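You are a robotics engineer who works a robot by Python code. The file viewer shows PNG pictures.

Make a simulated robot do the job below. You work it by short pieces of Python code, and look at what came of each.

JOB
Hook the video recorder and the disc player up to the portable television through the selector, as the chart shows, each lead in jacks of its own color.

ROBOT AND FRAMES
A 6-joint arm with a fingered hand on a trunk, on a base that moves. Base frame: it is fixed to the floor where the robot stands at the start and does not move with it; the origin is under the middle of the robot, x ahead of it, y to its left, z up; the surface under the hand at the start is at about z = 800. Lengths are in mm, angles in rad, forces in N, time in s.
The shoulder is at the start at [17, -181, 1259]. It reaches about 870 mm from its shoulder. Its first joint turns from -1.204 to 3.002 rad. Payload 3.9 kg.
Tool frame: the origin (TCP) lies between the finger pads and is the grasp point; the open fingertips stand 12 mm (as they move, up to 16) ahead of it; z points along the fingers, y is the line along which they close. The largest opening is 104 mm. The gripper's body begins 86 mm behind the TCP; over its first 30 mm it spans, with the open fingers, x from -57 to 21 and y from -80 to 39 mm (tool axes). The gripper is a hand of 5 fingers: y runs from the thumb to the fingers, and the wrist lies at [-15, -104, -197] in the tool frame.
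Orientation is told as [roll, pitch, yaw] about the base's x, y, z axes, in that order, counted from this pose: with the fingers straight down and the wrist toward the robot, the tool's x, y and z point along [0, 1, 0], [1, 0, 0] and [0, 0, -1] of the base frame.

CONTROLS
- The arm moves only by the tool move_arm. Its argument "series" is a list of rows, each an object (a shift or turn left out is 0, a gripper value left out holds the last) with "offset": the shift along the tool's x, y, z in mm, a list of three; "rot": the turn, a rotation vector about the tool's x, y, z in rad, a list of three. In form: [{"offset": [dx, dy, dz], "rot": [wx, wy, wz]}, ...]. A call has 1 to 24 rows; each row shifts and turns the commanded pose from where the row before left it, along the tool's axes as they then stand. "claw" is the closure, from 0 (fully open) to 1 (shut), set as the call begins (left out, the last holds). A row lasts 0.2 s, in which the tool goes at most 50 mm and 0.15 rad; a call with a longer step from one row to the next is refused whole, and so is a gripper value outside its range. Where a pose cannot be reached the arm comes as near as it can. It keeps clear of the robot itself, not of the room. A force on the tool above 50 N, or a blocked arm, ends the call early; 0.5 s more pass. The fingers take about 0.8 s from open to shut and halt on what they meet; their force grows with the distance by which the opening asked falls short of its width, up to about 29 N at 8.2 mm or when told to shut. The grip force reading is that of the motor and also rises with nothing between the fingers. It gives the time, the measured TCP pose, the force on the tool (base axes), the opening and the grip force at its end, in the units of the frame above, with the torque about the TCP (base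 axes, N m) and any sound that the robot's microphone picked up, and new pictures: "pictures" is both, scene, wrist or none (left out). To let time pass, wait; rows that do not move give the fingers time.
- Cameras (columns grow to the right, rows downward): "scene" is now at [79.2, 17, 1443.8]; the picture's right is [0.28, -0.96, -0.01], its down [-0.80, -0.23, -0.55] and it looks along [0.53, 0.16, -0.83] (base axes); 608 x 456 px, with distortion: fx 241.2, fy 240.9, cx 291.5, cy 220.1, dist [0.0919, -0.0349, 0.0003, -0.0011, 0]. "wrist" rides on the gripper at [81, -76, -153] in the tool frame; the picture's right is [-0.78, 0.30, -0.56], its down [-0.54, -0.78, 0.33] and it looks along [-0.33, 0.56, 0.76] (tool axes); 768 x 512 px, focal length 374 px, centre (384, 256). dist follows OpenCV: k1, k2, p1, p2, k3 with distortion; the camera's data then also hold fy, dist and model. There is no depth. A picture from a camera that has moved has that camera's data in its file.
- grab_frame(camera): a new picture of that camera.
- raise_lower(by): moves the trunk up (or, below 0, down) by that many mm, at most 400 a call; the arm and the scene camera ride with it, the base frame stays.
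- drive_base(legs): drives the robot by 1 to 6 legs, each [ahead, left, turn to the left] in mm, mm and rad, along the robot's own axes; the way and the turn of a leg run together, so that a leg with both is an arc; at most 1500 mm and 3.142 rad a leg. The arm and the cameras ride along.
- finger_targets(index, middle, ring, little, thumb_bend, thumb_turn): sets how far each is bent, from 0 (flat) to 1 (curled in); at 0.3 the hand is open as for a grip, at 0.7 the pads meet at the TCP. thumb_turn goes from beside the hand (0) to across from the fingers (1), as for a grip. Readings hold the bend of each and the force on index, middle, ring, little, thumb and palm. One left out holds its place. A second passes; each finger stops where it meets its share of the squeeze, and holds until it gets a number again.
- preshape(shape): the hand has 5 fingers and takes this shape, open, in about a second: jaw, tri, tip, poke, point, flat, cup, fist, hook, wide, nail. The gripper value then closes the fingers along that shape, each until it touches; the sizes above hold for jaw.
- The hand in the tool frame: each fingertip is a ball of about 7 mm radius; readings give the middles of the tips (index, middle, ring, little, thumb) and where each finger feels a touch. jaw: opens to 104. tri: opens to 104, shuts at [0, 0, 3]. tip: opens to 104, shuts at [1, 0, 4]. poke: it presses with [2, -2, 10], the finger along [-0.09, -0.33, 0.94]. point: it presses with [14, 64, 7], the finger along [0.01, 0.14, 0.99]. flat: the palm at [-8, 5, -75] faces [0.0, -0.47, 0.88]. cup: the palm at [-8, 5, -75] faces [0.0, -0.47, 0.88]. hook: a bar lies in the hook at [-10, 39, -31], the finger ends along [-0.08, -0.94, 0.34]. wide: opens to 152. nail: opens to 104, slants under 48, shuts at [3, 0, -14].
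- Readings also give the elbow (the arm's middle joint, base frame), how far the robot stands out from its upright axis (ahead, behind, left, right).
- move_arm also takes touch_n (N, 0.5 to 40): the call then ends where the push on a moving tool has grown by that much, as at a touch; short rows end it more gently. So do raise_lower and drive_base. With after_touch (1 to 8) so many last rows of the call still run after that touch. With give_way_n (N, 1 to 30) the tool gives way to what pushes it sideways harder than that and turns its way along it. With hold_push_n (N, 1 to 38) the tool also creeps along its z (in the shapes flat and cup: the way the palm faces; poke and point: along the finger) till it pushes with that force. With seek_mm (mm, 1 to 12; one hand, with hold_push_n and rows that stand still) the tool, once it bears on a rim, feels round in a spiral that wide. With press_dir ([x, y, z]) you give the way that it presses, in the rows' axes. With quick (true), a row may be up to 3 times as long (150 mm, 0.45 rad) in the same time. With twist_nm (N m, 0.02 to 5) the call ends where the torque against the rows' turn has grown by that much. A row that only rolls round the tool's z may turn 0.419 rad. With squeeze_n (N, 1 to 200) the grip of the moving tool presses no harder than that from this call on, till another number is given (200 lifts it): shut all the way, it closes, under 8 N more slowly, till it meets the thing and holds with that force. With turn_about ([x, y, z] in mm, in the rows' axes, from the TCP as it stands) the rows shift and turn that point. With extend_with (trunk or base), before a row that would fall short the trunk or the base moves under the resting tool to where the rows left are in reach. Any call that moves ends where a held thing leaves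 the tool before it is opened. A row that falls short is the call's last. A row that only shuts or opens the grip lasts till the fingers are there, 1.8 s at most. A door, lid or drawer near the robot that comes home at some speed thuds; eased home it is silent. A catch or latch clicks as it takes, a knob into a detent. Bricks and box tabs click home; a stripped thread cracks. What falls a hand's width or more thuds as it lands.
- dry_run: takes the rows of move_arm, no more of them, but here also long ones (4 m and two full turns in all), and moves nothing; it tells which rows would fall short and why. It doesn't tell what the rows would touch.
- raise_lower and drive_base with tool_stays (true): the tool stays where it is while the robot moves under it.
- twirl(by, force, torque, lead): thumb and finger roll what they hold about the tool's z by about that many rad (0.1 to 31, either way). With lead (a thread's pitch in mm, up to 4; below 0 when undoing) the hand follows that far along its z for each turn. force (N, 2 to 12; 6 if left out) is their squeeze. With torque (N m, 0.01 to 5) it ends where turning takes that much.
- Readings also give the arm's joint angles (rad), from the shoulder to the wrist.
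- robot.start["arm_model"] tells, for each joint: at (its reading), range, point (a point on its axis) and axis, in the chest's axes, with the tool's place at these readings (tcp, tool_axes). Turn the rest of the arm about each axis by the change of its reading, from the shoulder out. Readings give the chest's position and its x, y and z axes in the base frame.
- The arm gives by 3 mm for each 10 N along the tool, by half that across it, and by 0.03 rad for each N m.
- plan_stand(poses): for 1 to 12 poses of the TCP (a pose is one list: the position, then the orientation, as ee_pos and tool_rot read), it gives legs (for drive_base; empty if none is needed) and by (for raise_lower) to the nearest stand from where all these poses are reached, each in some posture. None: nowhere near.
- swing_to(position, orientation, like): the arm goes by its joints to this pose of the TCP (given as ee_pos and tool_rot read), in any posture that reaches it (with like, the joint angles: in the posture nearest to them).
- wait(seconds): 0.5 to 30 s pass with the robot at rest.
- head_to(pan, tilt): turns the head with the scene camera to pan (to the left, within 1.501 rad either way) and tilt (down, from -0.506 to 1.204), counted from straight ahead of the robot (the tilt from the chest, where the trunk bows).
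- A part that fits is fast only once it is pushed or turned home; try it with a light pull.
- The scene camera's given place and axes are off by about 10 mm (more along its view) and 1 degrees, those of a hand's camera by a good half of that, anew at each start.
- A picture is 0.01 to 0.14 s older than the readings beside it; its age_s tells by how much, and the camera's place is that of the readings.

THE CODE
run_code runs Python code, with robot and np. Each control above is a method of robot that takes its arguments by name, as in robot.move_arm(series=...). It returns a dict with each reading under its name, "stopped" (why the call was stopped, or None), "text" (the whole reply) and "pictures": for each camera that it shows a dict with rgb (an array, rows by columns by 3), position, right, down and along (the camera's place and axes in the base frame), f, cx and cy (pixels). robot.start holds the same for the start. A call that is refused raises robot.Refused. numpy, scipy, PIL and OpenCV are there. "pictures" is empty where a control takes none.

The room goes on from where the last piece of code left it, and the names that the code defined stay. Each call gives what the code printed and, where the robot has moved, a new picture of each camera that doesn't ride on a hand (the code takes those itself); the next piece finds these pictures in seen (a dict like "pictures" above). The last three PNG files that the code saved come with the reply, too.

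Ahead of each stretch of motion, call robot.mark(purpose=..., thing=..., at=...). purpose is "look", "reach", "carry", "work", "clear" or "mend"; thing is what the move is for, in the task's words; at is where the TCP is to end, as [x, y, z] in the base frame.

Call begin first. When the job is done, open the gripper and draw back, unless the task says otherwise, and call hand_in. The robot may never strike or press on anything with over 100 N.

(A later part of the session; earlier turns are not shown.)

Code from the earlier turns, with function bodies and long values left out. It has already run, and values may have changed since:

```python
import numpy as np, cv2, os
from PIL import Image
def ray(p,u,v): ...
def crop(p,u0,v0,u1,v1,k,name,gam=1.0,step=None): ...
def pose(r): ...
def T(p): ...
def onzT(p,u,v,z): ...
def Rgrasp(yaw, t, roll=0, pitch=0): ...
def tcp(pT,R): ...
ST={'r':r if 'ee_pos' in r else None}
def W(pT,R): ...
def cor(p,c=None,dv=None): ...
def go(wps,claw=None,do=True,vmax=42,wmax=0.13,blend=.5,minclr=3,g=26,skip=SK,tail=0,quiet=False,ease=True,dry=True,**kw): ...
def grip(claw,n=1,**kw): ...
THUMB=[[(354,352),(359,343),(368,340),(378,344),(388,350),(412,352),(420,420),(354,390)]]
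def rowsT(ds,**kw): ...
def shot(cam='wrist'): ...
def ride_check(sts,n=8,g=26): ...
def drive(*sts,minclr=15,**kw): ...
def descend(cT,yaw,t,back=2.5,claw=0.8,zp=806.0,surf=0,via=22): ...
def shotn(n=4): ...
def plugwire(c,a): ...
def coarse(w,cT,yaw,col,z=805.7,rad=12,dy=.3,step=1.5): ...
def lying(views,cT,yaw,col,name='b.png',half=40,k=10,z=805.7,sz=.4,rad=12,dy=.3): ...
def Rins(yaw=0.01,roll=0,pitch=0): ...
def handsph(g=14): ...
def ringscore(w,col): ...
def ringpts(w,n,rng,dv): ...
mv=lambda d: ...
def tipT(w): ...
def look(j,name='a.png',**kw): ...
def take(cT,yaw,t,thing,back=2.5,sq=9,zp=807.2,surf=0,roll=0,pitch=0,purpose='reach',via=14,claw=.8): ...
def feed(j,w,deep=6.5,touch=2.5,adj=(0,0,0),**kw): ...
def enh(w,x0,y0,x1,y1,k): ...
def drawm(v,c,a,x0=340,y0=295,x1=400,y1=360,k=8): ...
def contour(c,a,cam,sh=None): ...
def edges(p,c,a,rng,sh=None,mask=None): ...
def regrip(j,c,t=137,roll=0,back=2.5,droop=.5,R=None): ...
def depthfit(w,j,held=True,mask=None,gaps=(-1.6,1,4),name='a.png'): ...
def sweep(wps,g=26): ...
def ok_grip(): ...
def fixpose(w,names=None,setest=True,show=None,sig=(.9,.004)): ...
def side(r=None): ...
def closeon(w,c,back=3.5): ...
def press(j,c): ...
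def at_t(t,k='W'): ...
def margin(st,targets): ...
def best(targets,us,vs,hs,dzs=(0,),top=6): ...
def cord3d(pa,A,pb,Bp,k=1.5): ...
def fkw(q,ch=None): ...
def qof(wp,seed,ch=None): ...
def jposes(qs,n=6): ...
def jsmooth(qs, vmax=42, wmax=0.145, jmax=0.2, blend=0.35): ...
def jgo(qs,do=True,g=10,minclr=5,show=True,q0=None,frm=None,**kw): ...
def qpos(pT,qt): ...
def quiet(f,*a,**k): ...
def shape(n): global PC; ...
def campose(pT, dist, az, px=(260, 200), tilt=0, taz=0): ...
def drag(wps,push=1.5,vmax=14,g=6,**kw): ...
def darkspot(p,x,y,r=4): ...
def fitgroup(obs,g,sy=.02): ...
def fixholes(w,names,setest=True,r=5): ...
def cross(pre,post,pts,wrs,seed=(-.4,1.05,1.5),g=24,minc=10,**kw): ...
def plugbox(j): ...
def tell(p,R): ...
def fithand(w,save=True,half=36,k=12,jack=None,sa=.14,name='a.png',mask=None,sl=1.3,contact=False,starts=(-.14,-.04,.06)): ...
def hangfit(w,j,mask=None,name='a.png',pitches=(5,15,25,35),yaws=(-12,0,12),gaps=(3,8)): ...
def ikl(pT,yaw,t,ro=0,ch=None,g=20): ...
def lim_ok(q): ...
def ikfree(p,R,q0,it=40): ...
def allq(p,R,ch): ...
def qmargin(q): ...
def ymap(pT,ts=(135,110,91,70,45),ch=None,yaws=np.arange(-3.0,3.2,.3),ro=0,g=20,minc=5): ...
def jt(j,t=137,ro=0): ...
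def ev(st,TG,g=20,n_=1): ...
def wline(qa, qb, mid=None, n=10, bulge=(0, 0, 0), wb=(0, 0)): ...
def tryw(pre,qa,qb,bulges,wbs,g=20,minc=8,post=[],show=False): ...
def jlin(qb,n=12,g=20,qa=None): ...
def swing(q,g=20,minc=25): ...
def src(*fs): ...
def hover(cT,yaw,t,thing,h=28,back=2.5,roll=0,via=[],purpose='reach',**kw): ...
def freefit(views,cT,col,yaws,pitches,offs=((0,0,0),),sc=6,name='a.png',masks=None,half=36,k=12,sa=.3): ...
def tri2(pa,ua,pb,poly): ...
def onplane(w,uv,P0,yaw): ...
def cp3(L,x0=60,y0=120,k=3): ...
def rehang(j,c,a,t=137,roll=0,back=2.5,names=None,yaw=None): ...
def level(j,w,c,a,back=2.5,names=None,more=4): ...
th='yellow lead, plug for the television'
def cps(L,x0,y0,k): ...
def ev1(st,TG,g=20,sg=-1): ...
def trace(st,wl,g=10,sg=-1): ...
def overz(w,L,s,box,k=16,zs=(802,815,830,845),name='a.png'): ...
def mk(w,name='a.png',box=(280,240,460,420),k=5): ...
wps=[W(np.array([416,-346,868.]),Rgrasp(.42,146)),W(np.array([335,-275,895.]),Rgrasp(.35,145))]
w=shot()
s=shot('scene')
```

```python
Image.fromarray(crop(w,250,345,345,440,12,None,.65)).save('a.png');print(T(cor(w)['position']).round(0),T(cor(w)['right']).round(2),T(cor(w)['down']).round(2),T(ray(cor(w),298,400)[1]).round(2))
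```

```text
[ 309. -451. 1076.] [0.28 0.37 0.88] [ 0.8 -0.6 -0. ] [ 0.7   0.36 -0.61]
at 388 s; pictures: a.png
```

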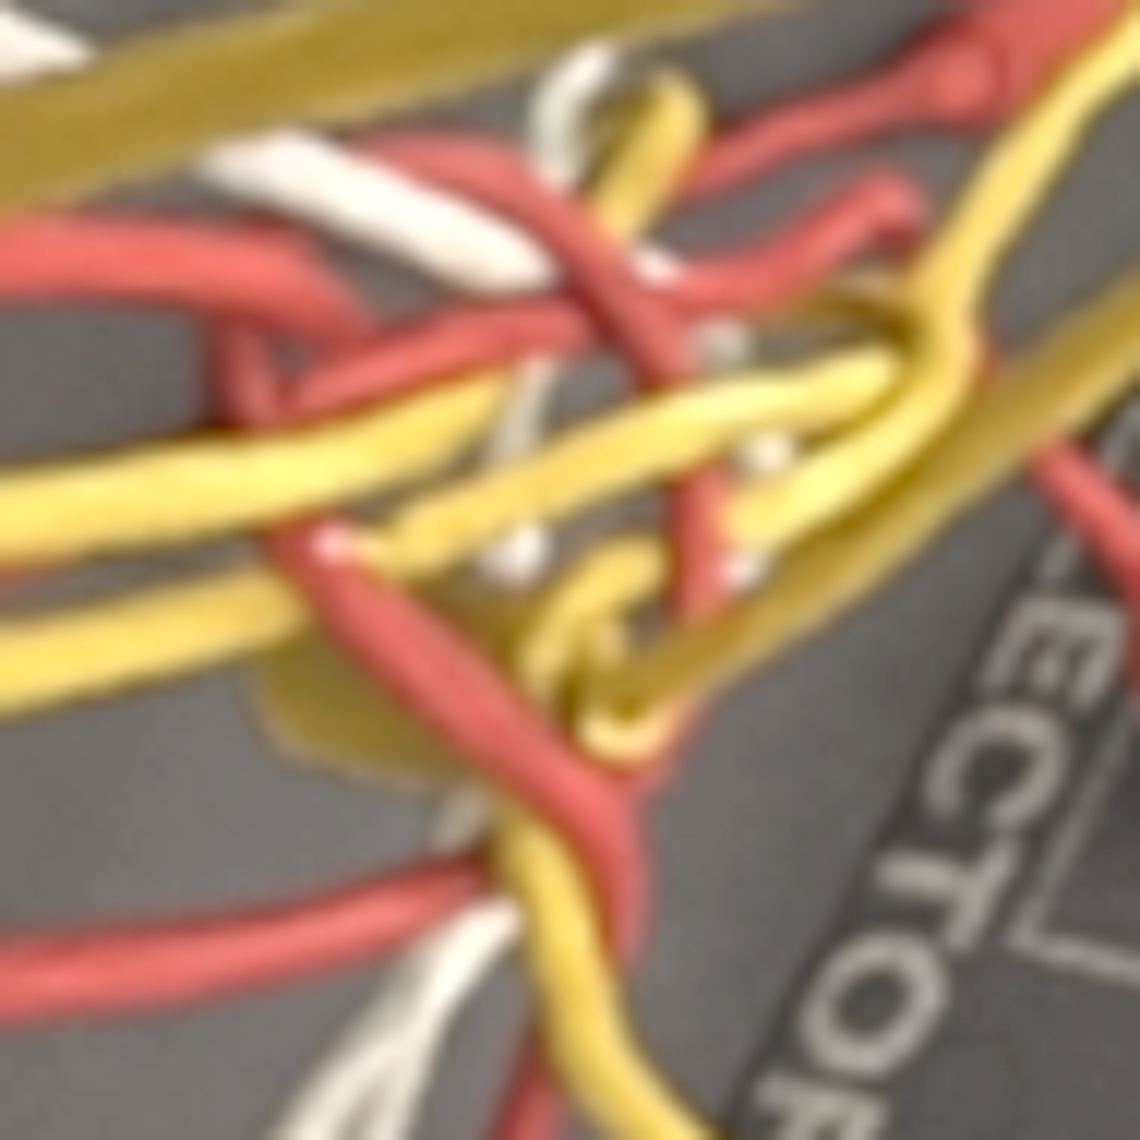

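```python
ST['est']=pose(ST['r'])
r=go([W(np.array([465,-325,935.]),Rgrasp(.25,146)),W(np.array([520,-255,888.]),Rgrasp(.3,142))],g=4,vmax=20)
w0=shot()
r=go([W(np.array([545,-190,898.]),Rgrasp(.3,142))],g=4,vmax=6,touch_n=6.5,ease=False)
w=shot();s=shot('scene');Image.fromarray(w['rgb']).save('a.png');Image.fromarray(crop(s,190,180,350,290,8,None,.8)).save('b.png')
```

```text
rows 10 ik err 0.0 jump 0.07 q end [ 0.44  0.43  0.    1.6   1.24 -1.57 -1.91] [(96.0, 'cam', 'disc', 7), (125.0, 'thb', 'p_oR', 9), (130.0, 'thb', 'p_oW', 9), (135.0, 'palm', 'table', 8)]
t 390.7 | pinch [ 520.  -256.   890.8] F [-0.5 -0.4  0.2] gap 0.0 grip 11.7 ff [0.0, 0.1, 0.1, 0.0, 0.0, 0.0] q [ 0.43  0.43  1.62  1.24 -1.58 -1.89]
   miss [ 0.  -1.   2.8]
rows 12 ik err 0.0 jump 0.02 q end [ 0.5   0.24  0.    1.59  1.05 -1.62 -1.87] [(102.0, 'cam', 'disc', 0), (108.0, 'thb', 'p_oY', 11), (109.0, 'thb', 'p_oW', 11), (112.0, 'curl', 'rec', 11)]
t 393.7 | pinch [ 535.6 -208.1  895. ] F [-0.6 -4.8 -1.4] gap 0.0 grip 12.1 ff [0.0, 0.0, 0.1, 0.0, 0.0, 0.0] q [ 0.48  0.28  1.62  1.09 -1.61 -1.87]
   >> stopped in row 11: the force on the tool changed by as much as was asked; the commanded pose now lies on the row's line, as far along as the tool got
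   miss [ -9.4 -18.1  -3.1]
at 394 s; pictures: scene, a.png, b.png
```

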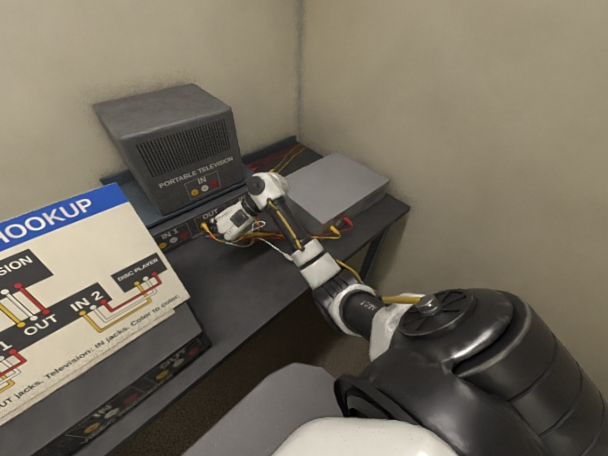

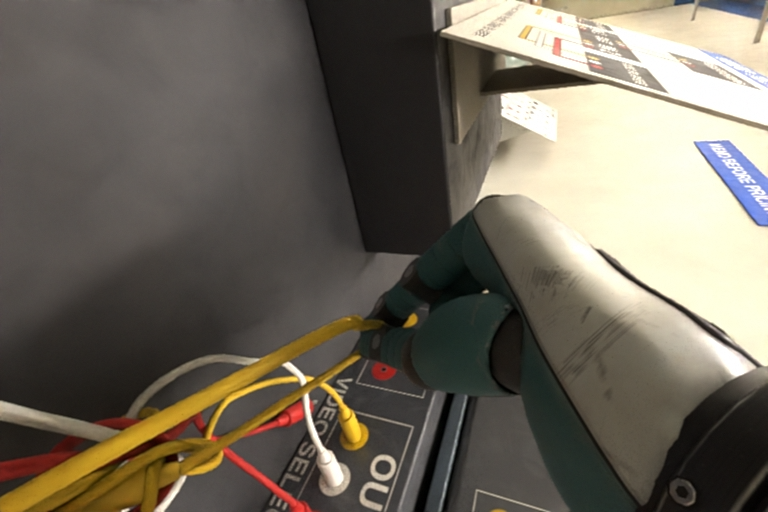

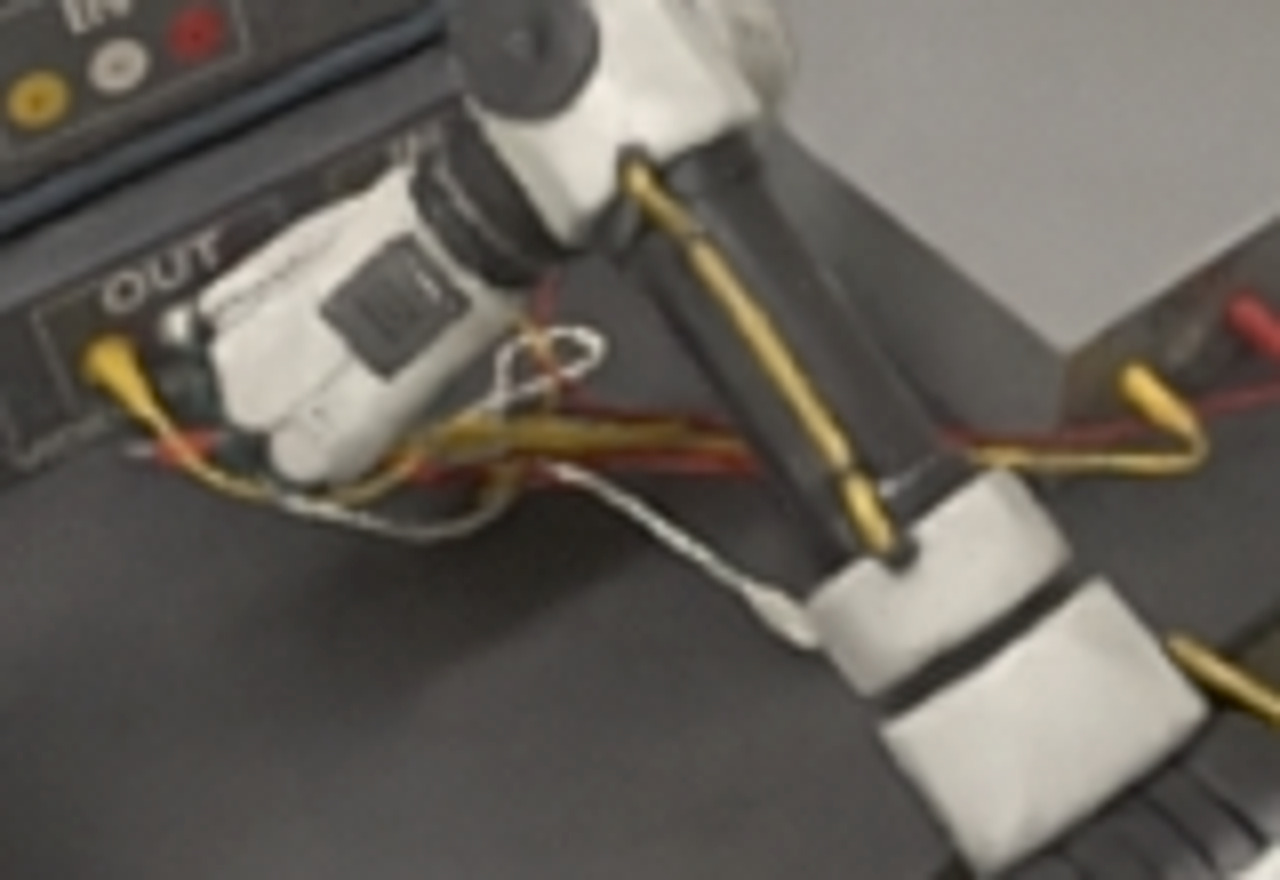

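```python
Image.fromarray(crop(w,20,390,260,512,5.5,None,.6)).save('a.png')
Image.fromarray(crop(s,230,210,300,255,18,None,.6)).save('b.png')
```

```text
at 394 s; pictures: a.png, b.png
```

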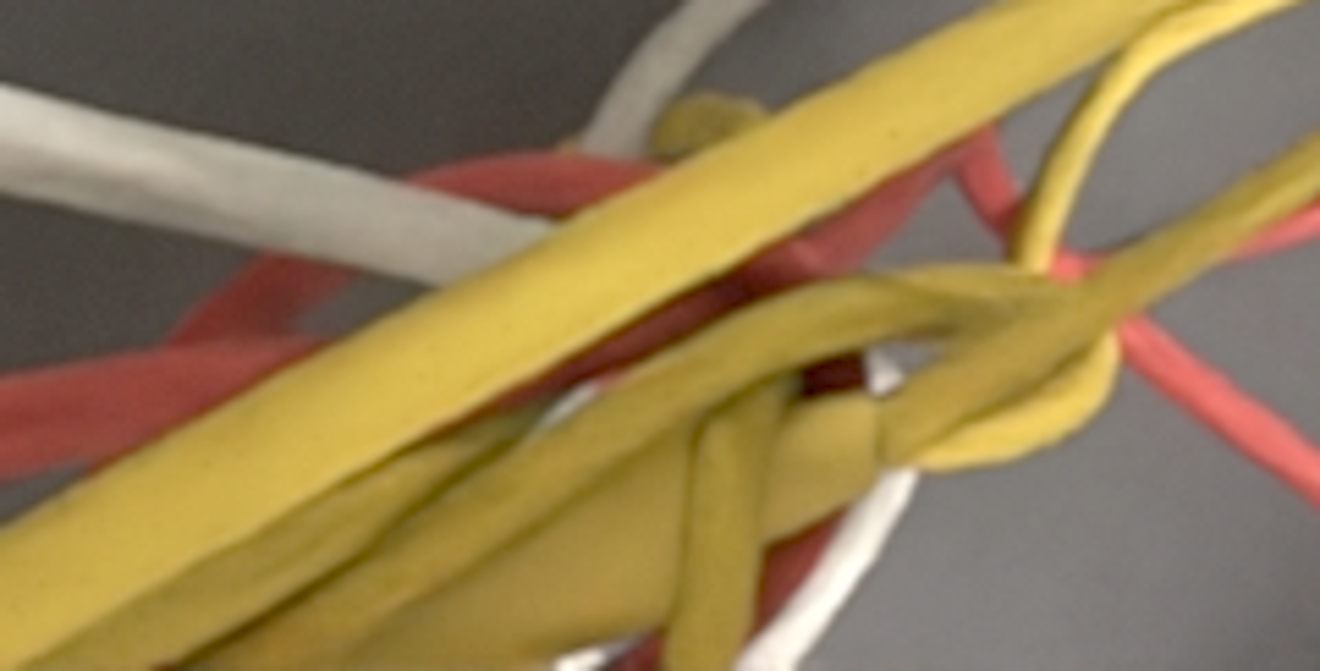

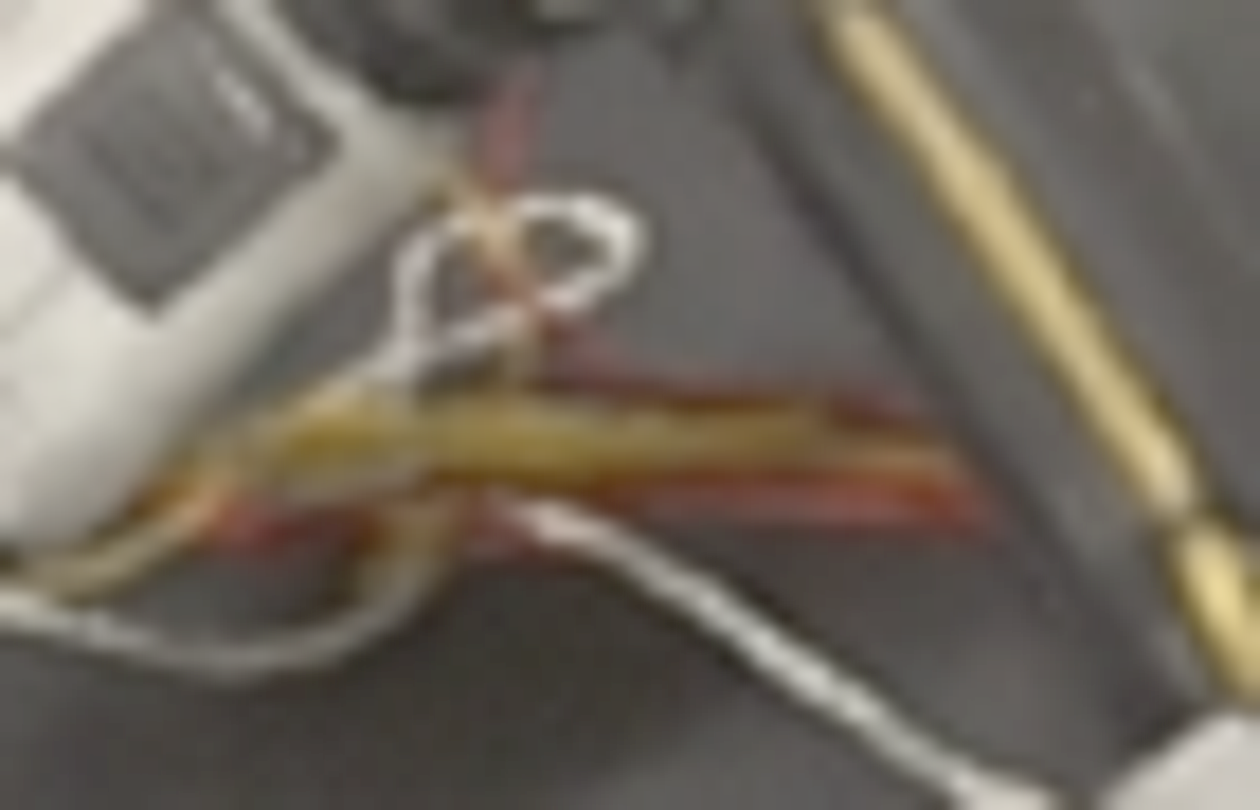

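```python
ST['est']=pose(ST['r'])
r=rowsT([[.5,3.5,2.5]]*10,touch_n=4.5)
w=shot();s=shot('scene');Image.fromarray(crop(w,0,300,400,512,3.2,None,.65)).save('a.png');Image.fromarray(crop(s,190,180,350,290,8,None,.8)).save('b.png')
```

```text
t 395.3 | pinch [ 536.7 -201.   900.5] F [-0.8 -4.2 -1.9] gap 0.0 grip 11.9 ff [0.0, 0.0, 0.0, 0.0, 0.0, 0.0] q [ 0.48  0.26  1.64  1.06 -1.63 -1.85]
   >> stopped in row 5: the force on the tool changed by as much as was asked; the commanded pose now lies on the row's line, as far along as the tool got
at 395 s; pictures: scene, a.png, b.png
```

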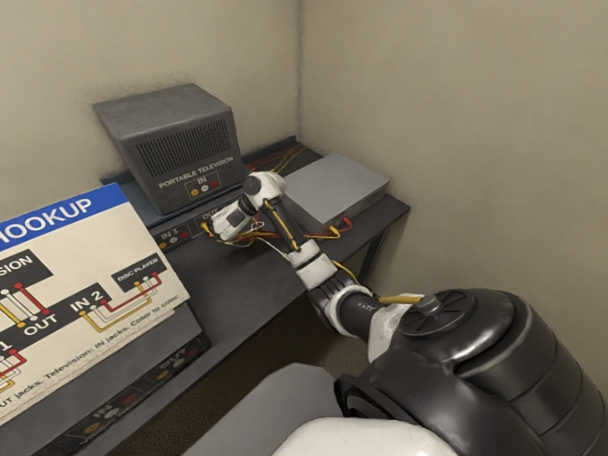

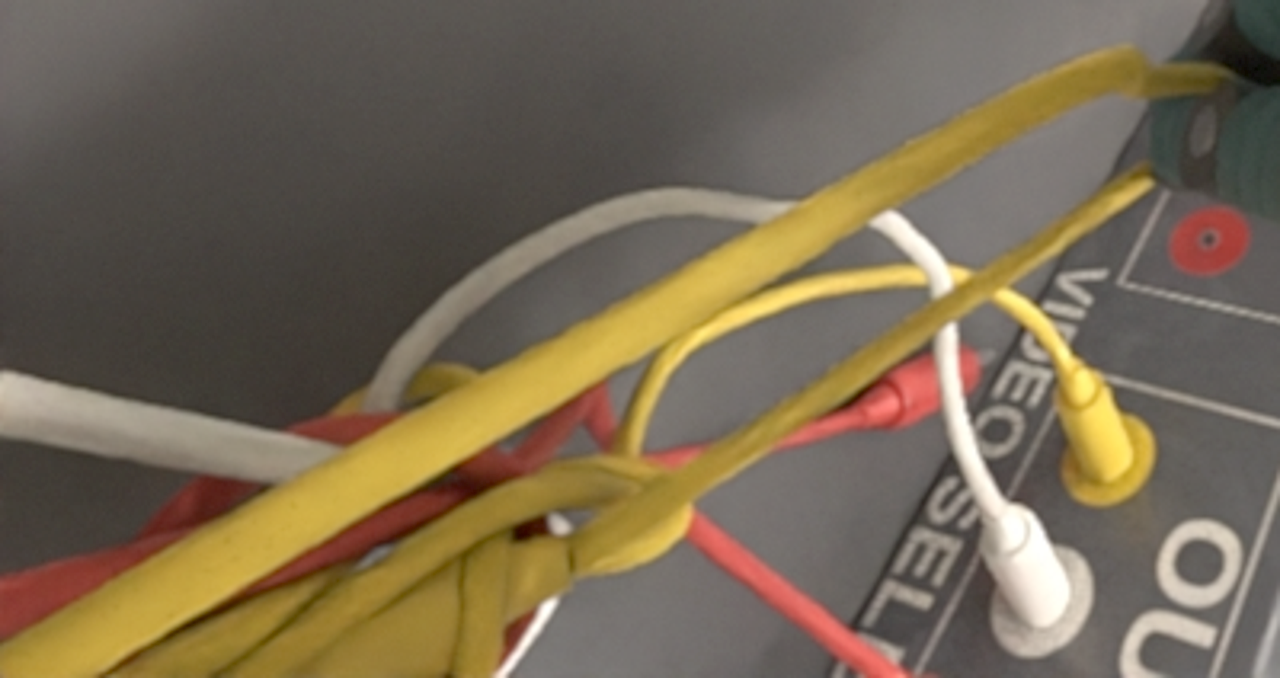

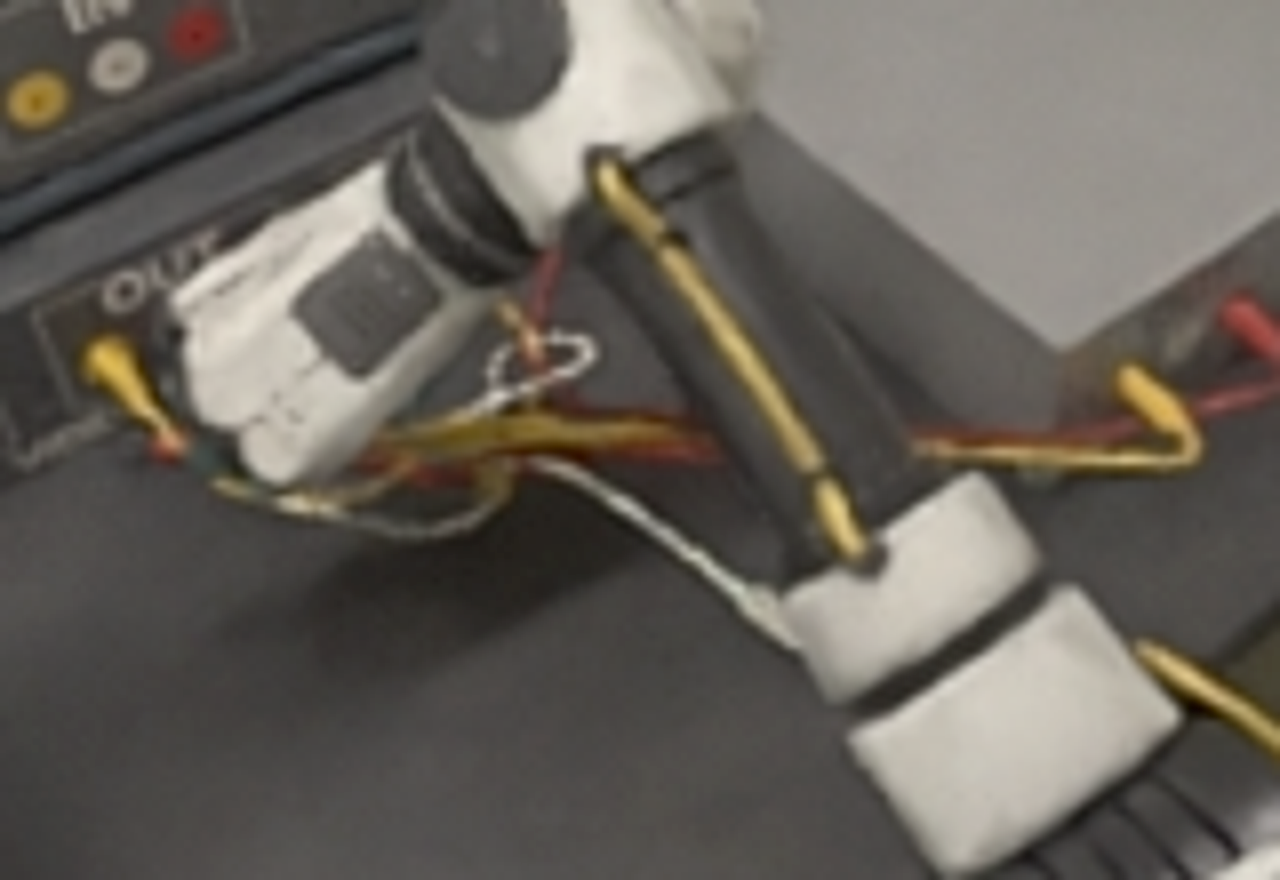

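```python
ST['est']=pose(ST['r'])
r=go([W(np.array([510,-280,915.]),Rgrasp(.25,144)),W(np.array([488,-360,938.]),Rgrasp(.15,147))],g=4,vmax=22)
w0=shot();Image.fromarray(crop(w0,150,280,400,512,4.5,None,.65)).save('a.png');s=shot('scene');Image.fromarray(crop(s,190,180,350,290,8,None,.8)).save('b.png')
```

```text
rows 10 ik err 0.0 jump 0.06 q end [ 0.39  0.77  0.    1.65  1.5  -1.5  -1.74] [(109.0, 'cam', 'disc', 5), (120.0, 'thb', 'p_oW', 0), (123.0, 'thb', 'p_oY', 0), (124.0, 'thb', 'p_oR', 0)]
t 397.6 | pinch [ 489.3 -357.9  937.5] F [ 0.9 -0.1 -0.6] gap 0.0 grip 11.9 ff [0.0, 0.1, 0.1, 0.0, 0.0, 0.0] q [ 0.39  0.76  1.66  1.49 -1.5  -1.74]
at 398 s; pictures: scene, a.png, b.png
```

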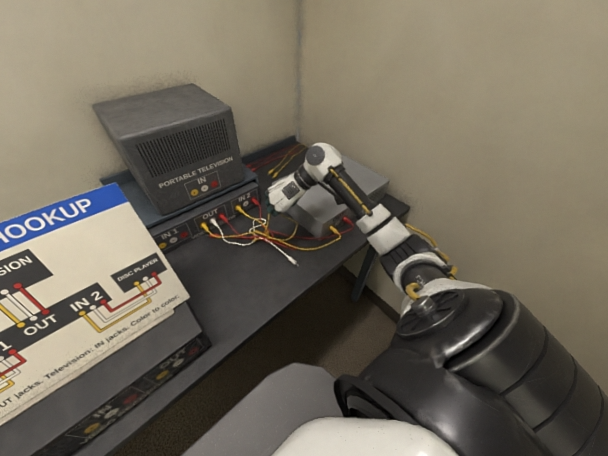

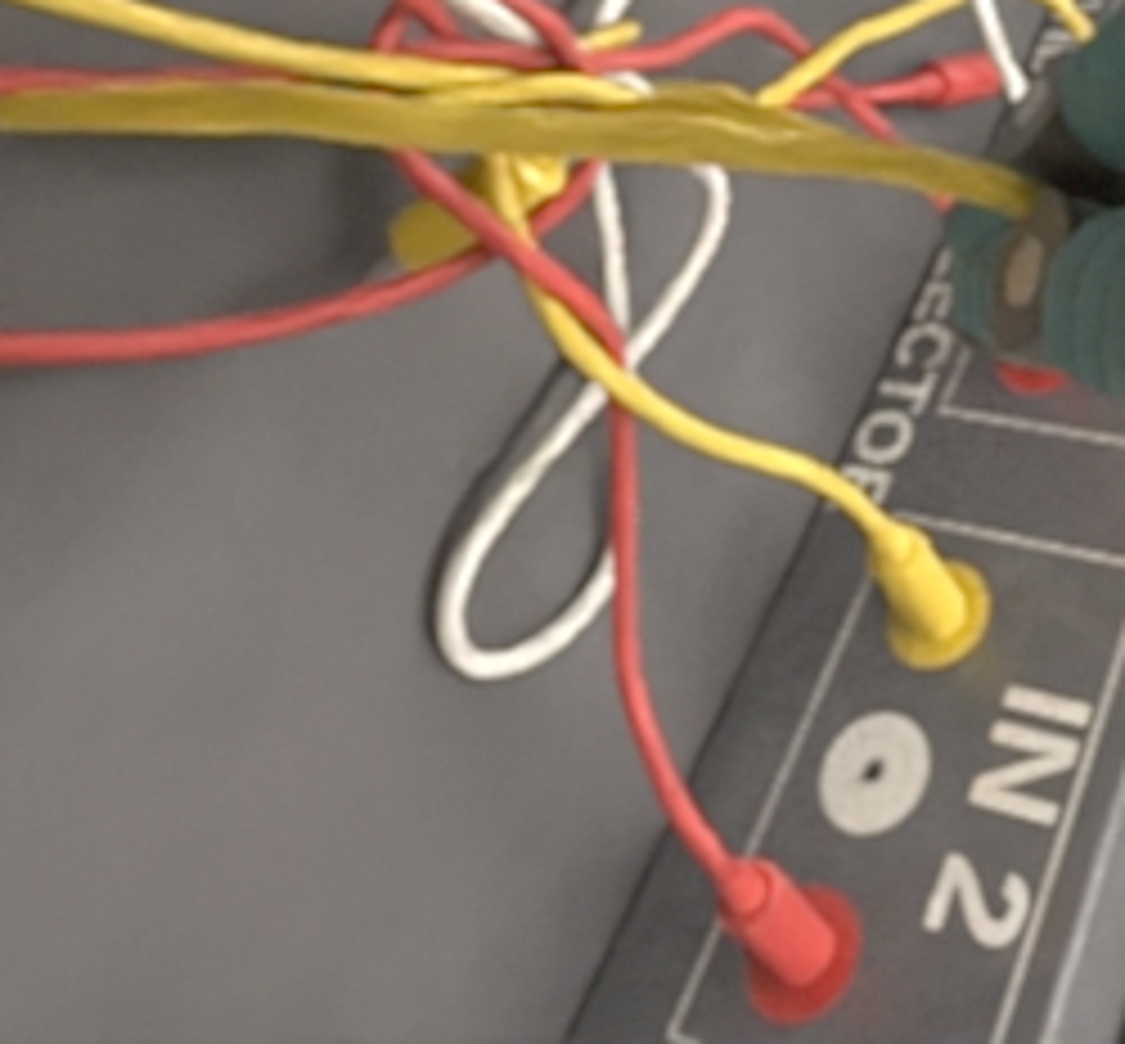

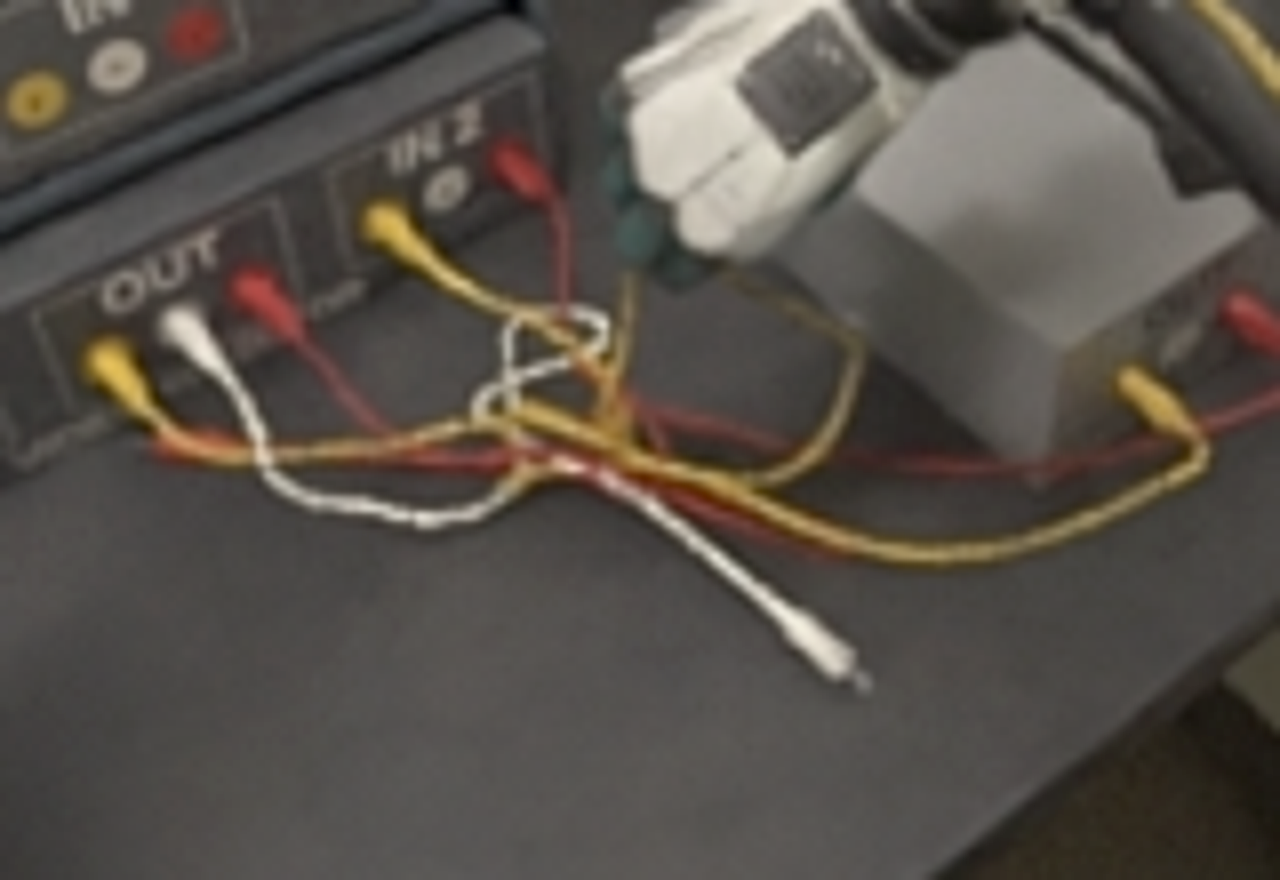

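```python
ST['est']=pose(ST['r'])
r=go([W(np.array([480,-350,1015.]),Rgrasp(.15,147))],g=4,vmax=6,touch_n=5,ease=False)
w=shot();s=shot('scene');Image.fromarray(crop(w,100,230,420,512,3.6,None,.65)).save('a.png');Image.fromarray(crop(s,190,170,350,280,8,None,.8)).save('b.png')
```

```text
rows 14 ik err 0.0 jump 0.01 q end [ 0.45  0.87  0.    1.79  1.59 -1.54 -1.56] [(120.0, 'thb', 'disc', 0), (167.0, 'cam', 'p_dY', 0), (183.0, 'thb', 'p_i2R', 0), (187.0, 'idx', 'p_i2Y', 1)]
t 401.2 | pinch [ 481.  -349.1 1014.8] F [ 0.7 -0.3 -3. ] gap 0.0 grip 11.8 ff [0.0, 0.0, 0.1, 0.0, 0.1, 0.0] q [ 0.46  0.86  1.8   1.58 -1.55 -1.54]
at 401 s; pictures: scene, a.png, b.png
```

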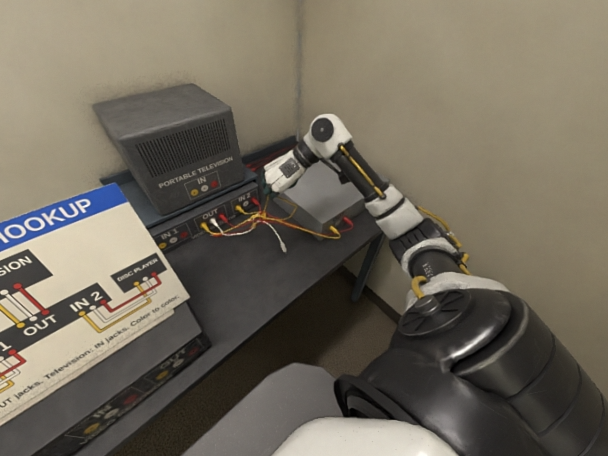

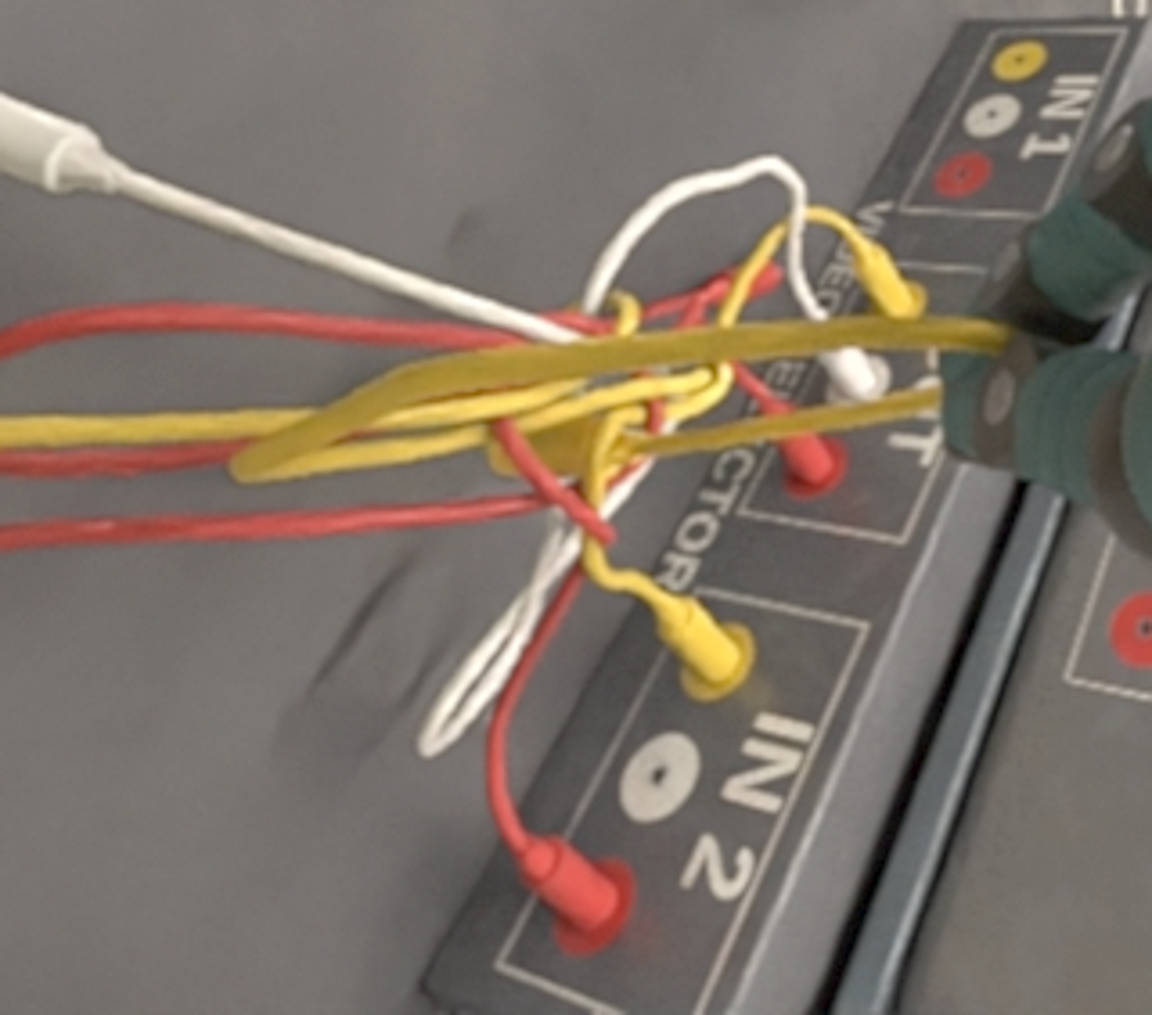

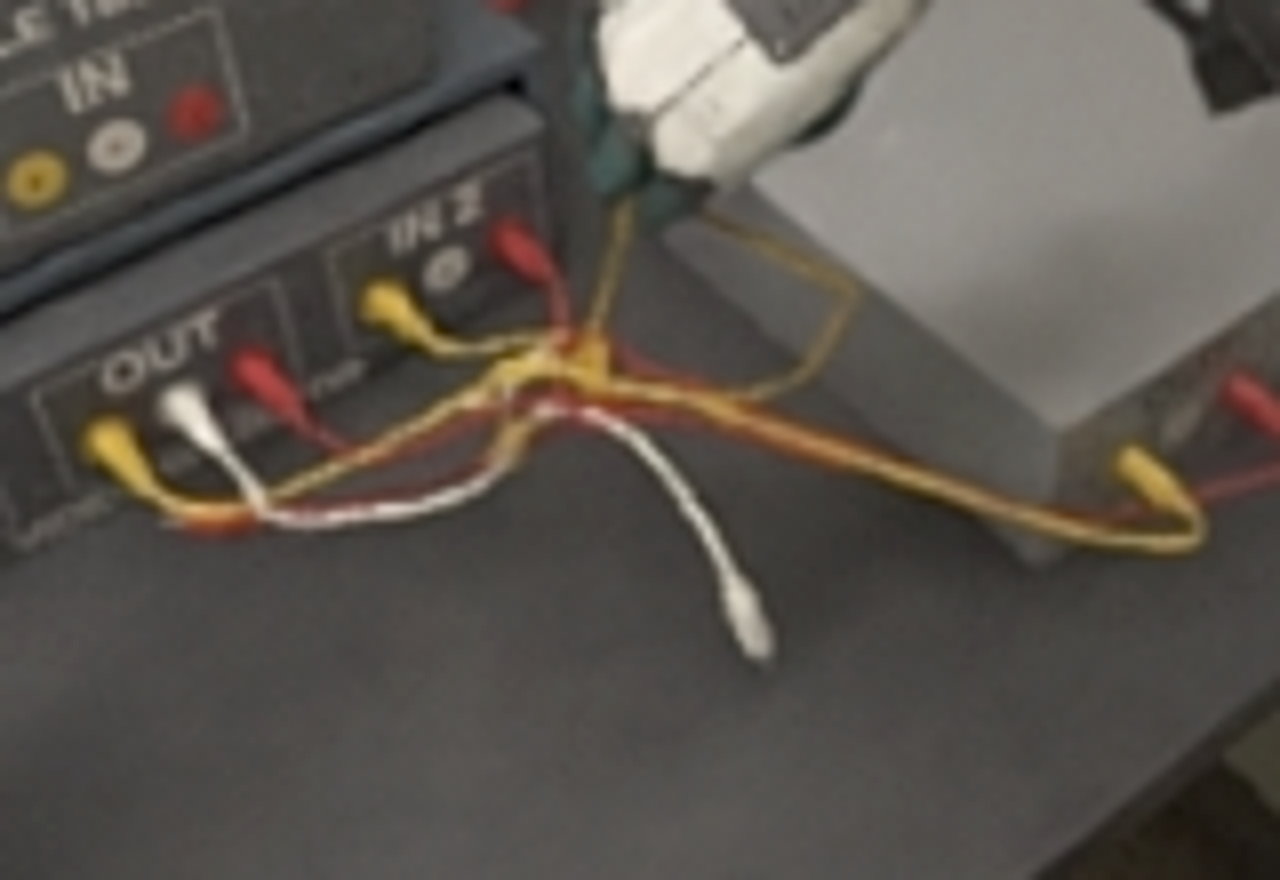

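```python
ST['est']=pose(ST['r'])
r=go([W(np.array([440,-368,985.]),Rgrasp(.2,148)),W(np.array([398,-385,935.]),Rgrasp(.25,149)),W(np.array([370,-392,888.]),Rgrasp(.3,150))],g=4,vmax=10,touch_n=6,ease=False)
w=shot();s=shot('scene');Image.fromarray(crop(w,200,280,480,512,4.2,None,.65)).save('a.png');Image.fromarray(crop(s,190,180,350,290,8,None,.8)).save('b.png')
```

```text
rows 18 ik err 0.0 jump 0.04 q end [-0.07  1.18  0.    1.77  1.93 -1.23 -2.02] [(63.0, 'thb', 'disc', 17), (113.0, 'thb', 'p_dY', 17), (138.0, 'palm', 'table', 17), (212.0, 'curl', 'tv', 0)]
t 408.7 | pinch [ 369.8 -391.4  888.7] F [ 1.  -0.2 -1.1] gap 0.0 grip 11.5 ff [0.0, 0.0, 0.0, 0.0, 0.0, 0.0] q [-0.08  1.19  1.8   1.92 -1.21 -2.  ]
at 409 s; pictures: scene, a.png, b.png
```

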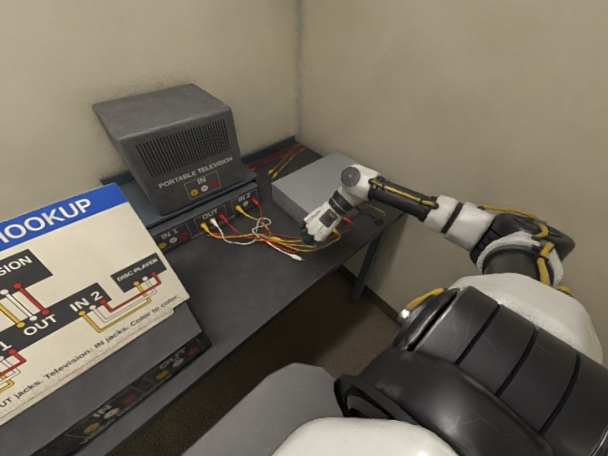

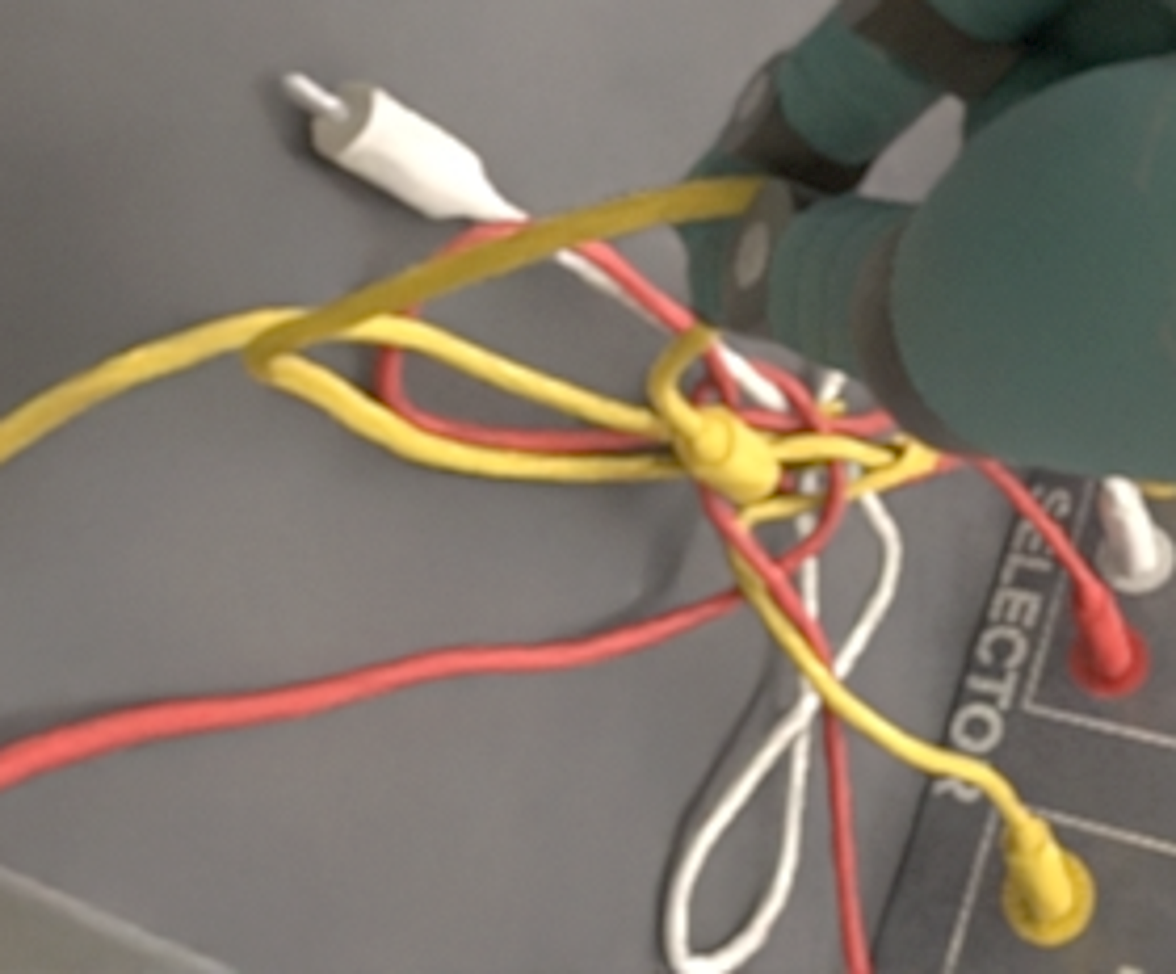

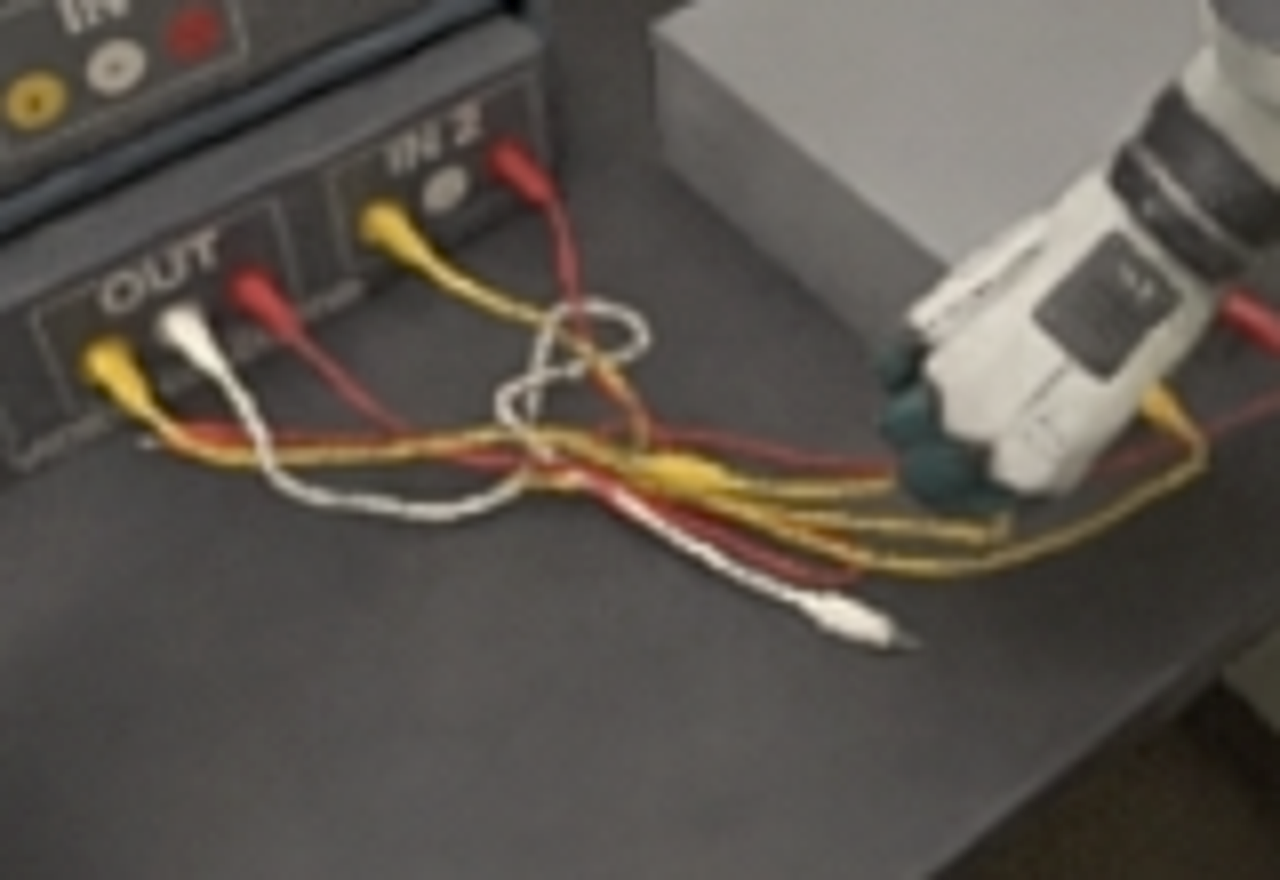

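```python
c0=onzT(w,200+728/4.2,280+462/4.2,838);print(c0.round(0))
cY,yY,pY=freefit([w],c0,'Y',[.2,.5],[-.1,-.4],name=None,sc=8,masks=[THUMB])
ST['est']=pose(ST['r'])
robot.mark(purpose='clear',thing=th+', lay the cord down',at=tcp(np.array([358,-398,828.]),Rgrasp(.3,150)).tolist())
r=go([W(np.array([356,-398,828.]),Rgrasp(.3,149))],g=4,vmax=18)
grip(.8)
hv=W(np.array([455,-366,880.]),Rgrasp(.35,146));robot.mark(purpose='reach',thing=th,at=hv[0].tolist())
r=go([W(np.array([362,-396,872.]),Rgrasp(.3,149)),hv],g=20,vmax=30)
w=shot();s=shot('scene');Image.fromarray(crop(w,150,180,450,450,4,None,.75)).save('a.png');Image.fromarray(crop(s,190,180,350,290,8,None,.8)).save('b.png')
```

```text
[ 463. -361.  838.]
9.5 [ 463.9 -362.8  838.2] yaw,pitch [ 0.22 -0.31]
9.0 [ 463.5 -362.5  836.9] yaw,pitch [ 0.15 -0.14]
0.0 [ 463.3 -361.3  838. ] yaw,pitch [ 0.5 -0.1]
0.0 [ 463.3 -361.3  838. ] yaw,pitch [ 0.5 -0.4]
rows 6 ik err 0.0 jump 0.03 q end [-0.11  1.05  0.    1.67  1.84 -1.24 -2.15] [(53.0, 'thb', 'disc', 2), (77.0, 'palm', 'table', 5), (77.0, 'thb', 'p_dY', 5)]
t 410.3 | pinch [ 354.8 -398.1  828.6] F [0.  0.9 0.8] gap 0.0 grip 12.1 ff [0.1, 0.0, 0.1, 0.0, 0.0, 0.0] q [-0.11  1.06  1.7   1.84 -1.23 -2.13]
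t 411.4 | pinch [ 354.8 -398.2  828.9] F [-0.   0.2  0.6] gap 19.4 grip 0.0 ff [0.1, 0.0, 0.0, 0.0, 0.0, 0.0] q [-0.11  1.06  1.7   1.84 -1.23 -2.13]
rows 7 ik err 0.0 jump 0.12 q end [ 0.33  0.77  0.    1.53  1.57 -1.57 -2.05] [(50.0, 'thb', 'disc', 0), (79.0, 'thb', 'p_dY', 0), (90.0, 'palm', 'table', 0), (123.0, 'cam', 'p_dR', 6)]
t 413.8 | pinch [ 455.5 -365.7  878.5] F [ 0.8 -0.2 -0.4] gap 19.4 grip 0.0 ff [0.1, 0.1, 0.0, 0.0, 0.0, 0.0] q [ 0.33  0.76  1.54  1.57 -1.57 -2.04]
at 414 s; pictures: scene, a.png, b.png
```

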